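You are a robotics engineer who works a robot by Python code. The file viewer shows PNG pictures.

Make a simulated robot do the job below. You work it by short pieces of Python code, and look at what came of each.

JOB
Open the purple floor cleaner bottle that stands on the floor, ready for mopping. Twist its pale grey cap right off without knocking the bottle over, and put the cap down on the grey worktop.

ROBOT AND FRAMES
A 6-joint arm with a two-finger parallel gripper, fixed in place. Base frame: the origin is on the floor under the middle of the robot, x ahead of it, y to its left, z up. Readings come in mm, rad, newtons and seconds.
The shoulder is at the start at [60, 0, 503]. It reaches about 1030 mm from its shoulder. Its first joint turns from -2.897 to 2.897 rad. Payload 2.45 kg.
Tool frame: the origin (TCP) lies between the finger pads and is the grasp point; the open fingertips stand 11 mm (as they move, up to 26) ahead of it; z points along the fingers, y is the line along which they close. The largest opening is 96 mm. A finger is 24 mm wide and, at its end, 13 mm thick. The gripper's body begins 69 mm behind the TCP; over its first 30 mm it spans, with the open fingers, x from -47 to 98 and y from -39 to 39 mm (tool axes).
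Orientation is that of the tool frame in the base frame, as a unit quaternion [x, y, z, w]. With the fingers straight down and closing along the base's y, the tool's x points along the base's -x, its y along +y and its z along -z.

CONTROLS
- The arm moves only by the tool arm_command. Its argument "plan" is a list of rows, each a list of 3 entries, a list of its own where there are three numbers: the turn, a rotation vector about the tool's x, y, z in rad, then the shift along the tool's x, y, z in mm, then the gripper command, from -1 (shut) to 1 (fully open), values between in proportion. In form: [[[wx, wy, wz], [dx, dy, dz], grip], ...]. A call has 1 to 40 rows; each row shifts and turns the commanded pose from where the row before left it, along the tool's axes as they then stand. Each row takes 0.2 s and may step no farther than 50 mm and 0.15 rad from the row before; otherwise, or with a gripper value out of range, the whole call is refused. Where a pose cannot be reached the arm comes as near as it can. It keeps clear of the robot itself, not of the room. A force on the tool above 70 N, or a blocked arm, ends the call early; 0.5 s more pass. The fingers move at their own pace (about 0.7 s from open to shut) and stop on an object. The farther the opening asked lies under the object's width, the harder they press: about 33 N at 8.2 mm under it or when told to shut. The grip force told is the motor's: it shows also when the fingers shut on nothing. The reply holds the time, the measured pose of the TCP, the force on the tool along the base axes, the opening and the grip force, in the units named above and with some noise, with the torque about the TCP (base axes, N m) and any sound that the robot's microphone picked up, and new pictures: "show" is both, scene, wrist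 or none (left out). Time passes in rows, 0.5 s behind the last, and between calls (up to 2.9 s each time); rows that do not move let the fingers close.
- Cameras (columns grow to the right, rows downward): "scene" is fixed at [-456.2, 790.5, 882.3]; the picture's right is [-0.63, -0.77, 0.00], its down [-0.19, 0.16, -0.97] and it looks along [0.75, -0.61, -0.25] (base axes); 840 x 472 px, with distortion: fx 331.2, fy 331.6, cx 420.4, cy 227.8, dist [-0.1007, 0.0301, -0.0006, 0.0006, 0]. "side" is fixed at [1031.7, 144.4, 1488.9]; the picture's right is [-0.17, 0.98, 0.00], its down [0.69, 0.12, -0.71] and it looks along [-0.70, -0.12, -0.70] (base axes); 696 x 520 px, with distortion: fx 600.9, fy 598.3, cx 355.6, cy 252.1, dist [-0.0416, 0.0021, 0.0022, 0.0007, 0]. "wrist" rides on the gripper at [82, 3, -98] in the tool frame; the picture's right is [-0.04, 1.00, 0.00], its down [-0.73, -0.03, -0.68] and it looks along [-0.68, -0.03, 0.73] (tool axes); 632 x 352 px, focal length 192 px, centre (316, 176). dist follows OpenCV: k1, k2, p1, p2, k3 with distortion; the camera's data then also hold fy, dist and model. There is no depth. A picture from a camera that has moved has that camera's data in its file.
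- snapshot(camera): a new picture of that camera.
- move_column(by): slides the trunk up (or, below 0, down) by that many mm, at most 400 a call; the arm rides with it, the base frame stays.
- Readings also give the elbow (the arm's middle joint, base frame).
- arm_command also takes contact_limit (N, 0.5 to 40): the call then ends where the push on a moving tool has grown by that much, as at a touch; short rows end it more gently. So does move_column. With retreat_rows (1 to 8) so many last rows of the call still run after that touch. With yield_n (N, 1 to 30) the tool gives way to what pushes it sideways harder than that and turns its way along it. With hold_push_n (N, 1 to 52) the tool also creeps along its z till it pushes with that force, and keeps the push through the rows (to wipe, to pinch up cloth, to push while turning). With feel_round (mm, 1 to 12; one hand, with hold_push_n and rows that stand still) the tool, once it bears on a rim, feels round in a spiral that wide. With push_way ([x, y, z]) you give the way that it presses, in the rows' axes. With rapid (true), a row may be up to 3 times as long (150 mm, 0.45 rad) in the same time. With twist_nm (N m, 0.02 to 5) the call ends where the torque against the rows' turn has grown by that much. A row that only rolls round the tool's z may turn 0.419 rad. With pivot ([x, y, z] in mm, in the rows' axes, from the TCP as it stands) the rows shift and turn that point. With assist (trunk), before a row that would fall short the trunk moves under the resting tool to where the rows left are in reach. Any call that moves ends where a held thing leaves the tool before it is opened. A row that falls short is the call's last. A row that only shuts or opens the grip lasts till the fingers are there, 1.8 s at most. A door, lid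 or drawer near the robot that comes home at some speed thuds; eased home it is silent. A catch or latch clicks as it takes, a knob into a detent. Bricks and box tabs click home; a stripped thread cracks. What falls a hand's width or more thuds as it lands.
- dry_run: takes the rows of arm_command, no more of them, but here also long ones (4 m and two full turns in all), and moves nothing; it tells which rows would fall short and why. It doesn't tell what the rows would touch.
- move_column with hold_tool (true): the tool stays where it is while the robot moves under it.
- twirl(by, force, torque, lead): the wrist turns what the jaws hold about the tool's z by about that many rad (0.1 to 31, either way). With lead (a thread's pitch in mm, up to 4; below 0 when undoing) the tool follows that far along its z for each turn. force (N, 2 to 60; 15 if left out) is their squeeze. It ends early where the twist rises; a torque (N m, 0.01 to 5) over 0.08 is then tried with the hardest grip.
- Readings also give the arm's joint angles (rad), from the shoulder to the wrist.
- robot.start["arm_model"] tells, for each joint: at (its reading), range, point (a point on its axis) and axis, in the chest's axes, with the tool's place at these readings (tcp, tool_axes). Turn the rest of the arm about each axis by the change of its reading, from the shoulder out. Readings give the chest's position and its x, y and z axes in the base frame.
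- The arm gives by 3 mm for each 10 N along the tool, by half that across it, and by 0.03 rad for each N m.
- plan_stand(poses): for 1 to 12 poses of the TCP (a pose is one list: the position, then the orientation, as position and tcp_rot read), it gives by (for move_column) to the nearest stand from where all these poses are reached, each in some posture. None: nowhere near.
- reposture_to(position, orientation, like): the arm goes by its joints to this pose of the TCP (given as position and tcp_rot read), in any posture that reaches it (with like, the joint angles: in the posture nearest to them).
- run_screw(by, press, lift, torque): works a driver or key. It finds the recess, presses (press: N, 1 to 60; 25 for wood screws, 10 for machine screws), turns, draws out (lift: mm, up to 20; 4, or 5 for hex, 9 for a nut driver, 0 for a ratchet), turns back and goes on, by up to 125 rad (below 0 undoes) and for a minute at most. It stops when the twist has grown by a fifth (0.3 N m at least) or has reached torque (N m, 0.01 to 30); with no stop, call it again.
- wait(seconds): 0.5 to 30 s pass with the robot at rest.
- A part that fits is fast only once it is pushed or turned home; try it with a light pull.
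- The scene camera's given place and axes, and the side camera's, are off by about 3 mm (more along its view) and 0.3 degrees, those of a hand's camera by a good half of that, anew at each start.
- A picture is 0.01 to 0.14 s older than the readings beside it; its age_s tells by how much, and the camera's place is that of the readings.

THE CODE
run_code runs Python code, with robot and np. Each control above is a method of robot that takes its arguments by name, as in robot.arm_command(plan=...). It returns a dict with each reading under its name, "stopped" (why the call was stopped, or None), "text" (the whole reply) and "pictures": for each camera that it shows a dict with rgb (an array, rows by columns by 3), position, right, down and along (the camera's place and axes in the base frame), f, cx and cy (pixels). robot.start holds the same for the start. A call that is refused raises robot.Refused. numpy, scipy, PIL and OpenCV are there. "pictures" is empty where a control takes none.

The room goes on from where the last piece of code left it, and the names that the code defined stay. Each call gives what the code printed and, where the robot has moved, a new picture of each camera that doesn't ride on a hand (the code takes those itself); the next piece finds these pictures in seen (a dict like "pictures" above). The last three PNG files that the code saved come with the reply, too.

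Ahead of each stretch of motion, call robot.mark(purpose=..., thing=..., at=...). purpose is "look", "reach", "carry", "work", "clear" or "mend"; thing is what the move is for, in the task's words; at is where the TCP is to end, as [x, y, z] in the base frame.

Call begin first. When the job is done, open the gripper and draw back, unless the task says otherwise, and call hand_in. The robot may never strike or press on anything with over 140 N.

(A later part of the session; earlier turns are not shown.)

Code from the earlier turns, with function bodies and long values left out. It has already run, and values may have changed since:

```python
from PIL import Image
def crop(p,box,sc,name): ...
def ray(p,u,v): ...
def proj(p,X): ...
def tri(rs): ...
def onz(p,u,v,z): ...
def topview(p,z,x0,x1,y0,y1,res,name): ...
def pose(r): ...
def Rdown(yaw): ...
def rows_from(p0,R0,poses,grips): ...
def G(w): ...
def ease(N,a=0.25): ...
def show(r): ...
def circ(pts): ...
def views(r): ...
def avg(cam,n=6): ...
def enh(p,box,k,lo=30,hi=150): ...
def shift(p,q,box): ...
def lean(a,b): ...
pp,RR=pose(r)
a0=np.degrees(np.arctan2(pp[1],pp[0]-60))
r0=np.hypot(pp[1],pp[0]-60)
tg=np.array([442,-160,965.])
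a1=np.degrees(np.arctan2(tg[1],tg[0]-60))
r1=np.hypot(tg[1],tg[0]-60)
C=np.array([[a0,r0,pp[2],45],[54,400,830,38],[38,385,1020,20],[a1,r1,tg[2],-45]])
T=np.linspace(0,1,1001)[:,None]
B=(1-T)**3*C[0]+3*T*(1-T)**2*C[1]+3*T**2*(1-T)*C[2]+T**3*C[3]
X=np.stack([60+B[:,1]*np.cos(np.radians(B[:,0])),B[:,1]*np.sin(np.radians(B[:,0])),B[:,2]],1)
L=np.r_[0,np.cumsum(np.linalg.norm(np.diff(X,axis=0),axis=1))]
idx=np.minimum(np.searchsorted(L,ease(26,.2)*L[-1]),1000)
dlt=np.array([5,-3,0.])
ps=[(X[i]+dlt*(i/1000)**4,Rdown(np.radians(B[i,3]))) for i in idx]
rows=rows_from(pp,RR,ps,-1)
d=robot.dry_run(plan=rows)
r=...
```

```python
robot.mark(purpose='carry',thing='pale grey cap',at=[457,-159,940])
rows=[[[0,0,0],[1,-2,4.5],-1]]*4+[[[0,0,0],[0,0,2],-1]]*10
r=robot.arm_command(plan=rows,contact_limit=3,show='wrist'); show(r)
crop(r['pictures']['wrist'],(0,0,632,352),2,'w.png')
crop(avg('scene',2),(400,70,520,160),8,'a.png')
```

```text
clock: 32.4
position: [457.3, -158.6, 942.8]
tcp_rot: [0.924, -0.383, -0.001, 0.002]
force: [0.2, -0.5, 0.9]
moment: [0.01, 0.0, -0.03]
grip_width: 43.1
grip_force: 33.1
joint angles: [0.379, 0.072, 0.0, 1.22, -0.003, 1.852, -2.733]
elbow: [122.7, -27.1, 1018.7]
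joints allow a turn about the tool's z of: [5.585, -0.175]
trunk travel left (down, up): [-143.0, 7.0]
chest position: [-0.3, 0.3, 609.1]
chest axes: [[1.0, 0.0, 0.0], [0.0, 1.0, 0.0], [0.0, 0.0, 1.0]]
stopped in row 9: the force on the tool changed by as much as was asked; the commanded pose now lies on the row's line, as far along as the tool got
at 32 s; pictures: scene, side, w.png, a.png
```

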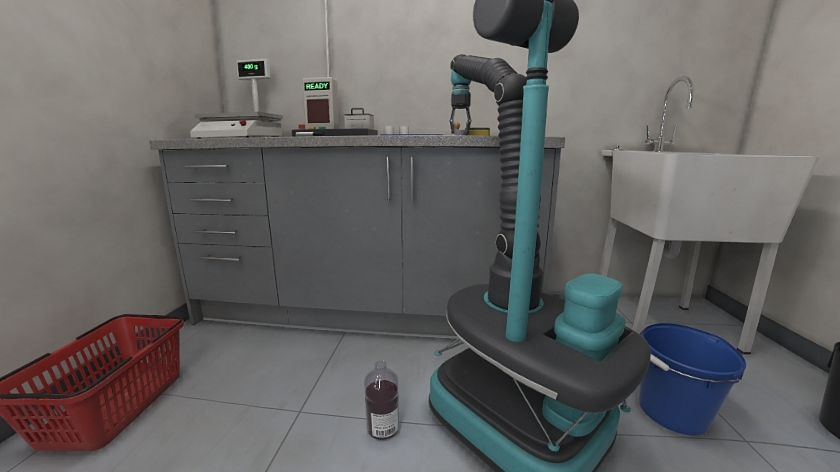

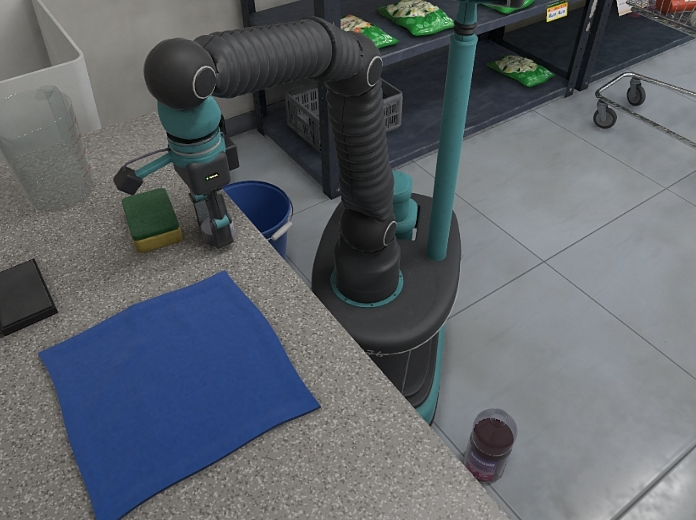

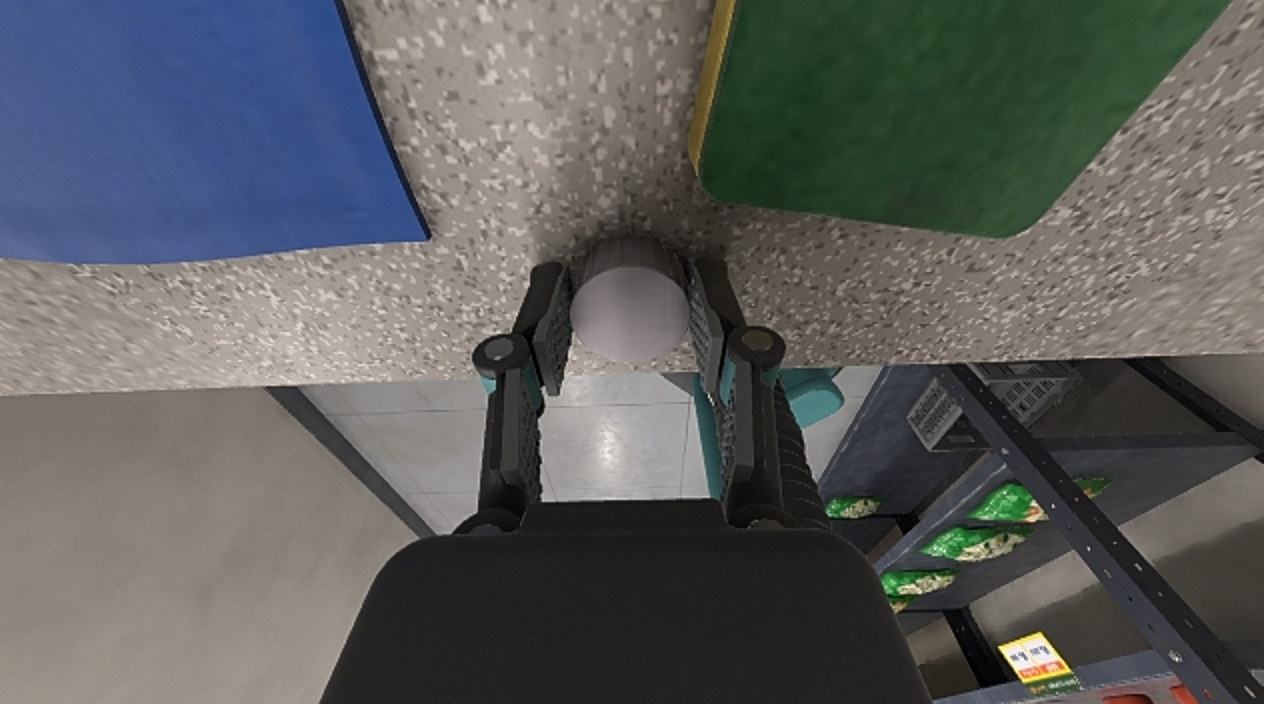

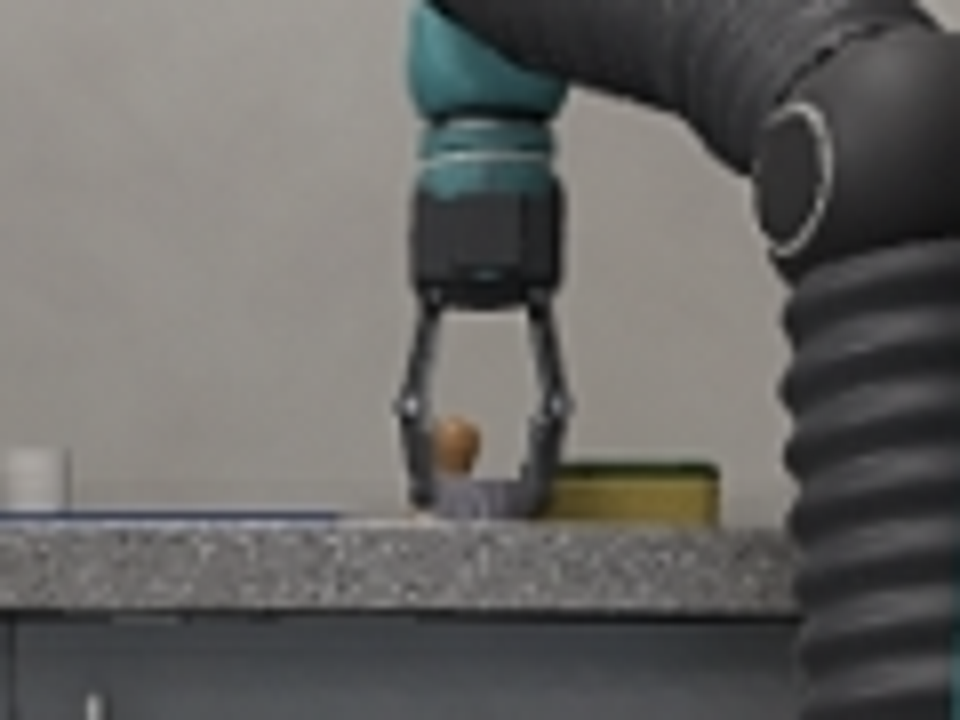

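```python
pp,RR=pose(r)
g=G(68)
rows=[[[0,0,0],[0,0,0],g],[[0,0,0],[0,0,-10],g],[[0,0,0],[-2,0,-18],g],[[0,0,0],[-12,0,-12],1],[[0,0,0],[-28,0,-6],1],[[0,0,0],[-36,0,0],1],[[0,0,0],[-30,0,0],1],[[0,0,0],[-14,0,0],1]]
d=robot.dry_run(plan=rows); print(d['text'])
if 'every row' in d['text']:
    robot.mark(purpose='clear',thing='pale grey cap',at=(pp+RR.apply([-122,0,-46])).round().tolist())
    r=robot.arm_command(plan=rows,show='wrist'); show(r)
    a=avg('scene',3);b=avg('side',3)
    crop(a,(400,70,520,160),8,'a.png')
    crop(b,(90,120,330,320),4,'b.png')
    Image.fromarray(np.hstack([enh(a,(355,345,415,445),8),enh(b,(455,395,525,495),8)])).save('c.png')
    print(lean(a,b))
```

```text
every row is in reach
clock: 35.2
position: [369.8, -72.9, 986.7]
tcp_rot: [0.924, -0.383, 0.0, 0.002]
force: [-0.1, -0.5, 0.0]
moment: [-0.01, -0.01, -0.02]
grip_width: 96.1
grip_force: 0.0
joint angles: [0.227, -0.145, 0.0, 1.323, -0.005, 1.965, -2.583]
elbow: [40.8, 2.6, 1025.6]
joints allow a turn about the tool's z of: [5.585, -0.349]
trunk travel left (down, up): [-143.0, 7.0]
chest position: [-0.2, 0.3, 609.1]
chest axes: [[1.0, 0.0, 0.0], [0.0, 1.0, 0.0], [0.0, 0.0, 1.0]]
(array([-2.0128479 ,  0.53536987]), array([2.7795105 , 1.06283569]), array([1.8, 6.5, 0.2]))
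at 35 s; pictures: scene, side, a.png, b.png, c.png
```

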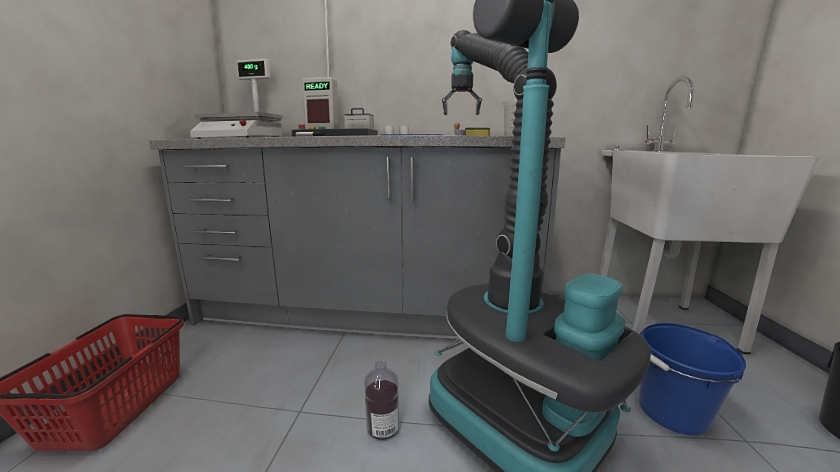

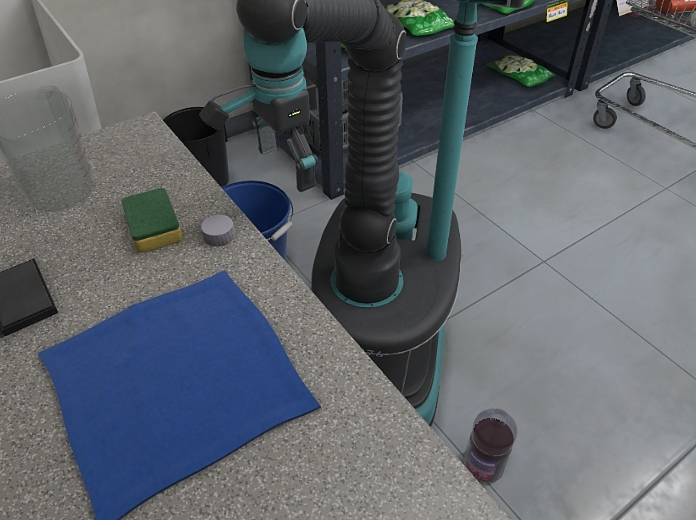

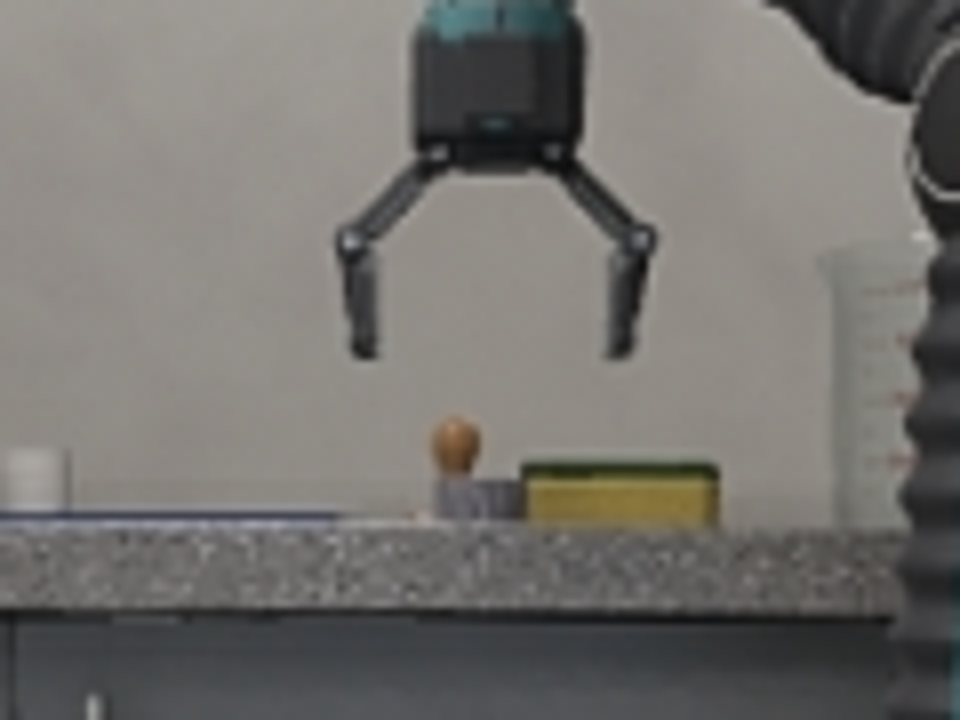

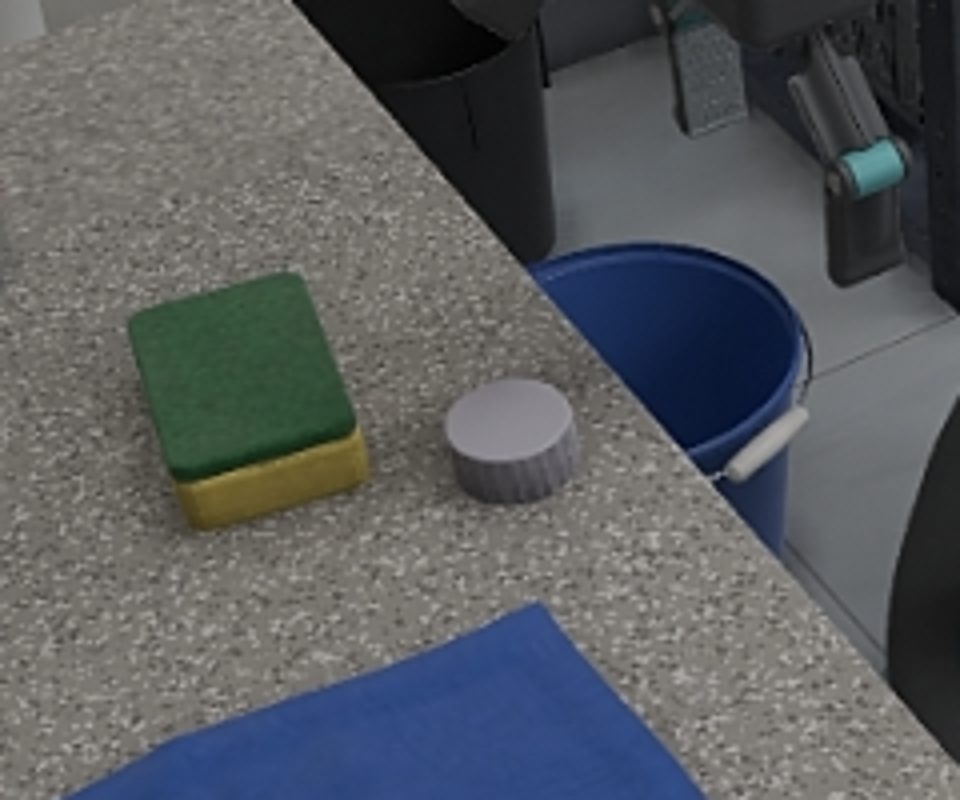

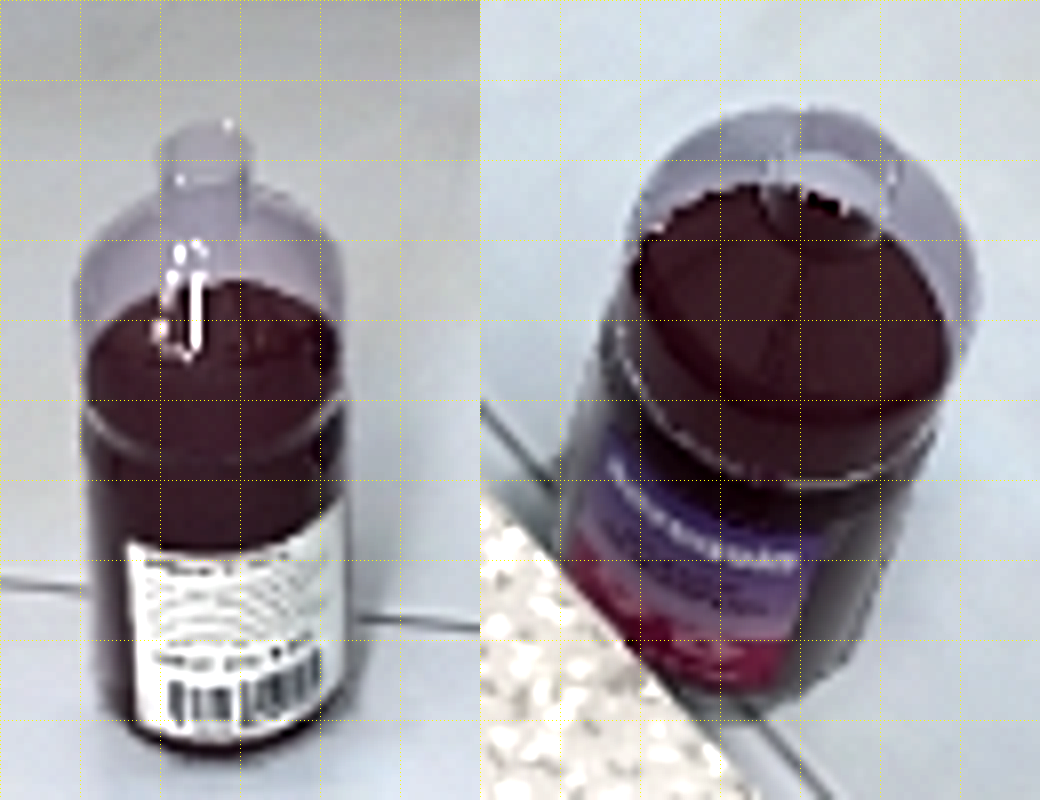

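Request:
hand_in()

```text
Handed in.
```

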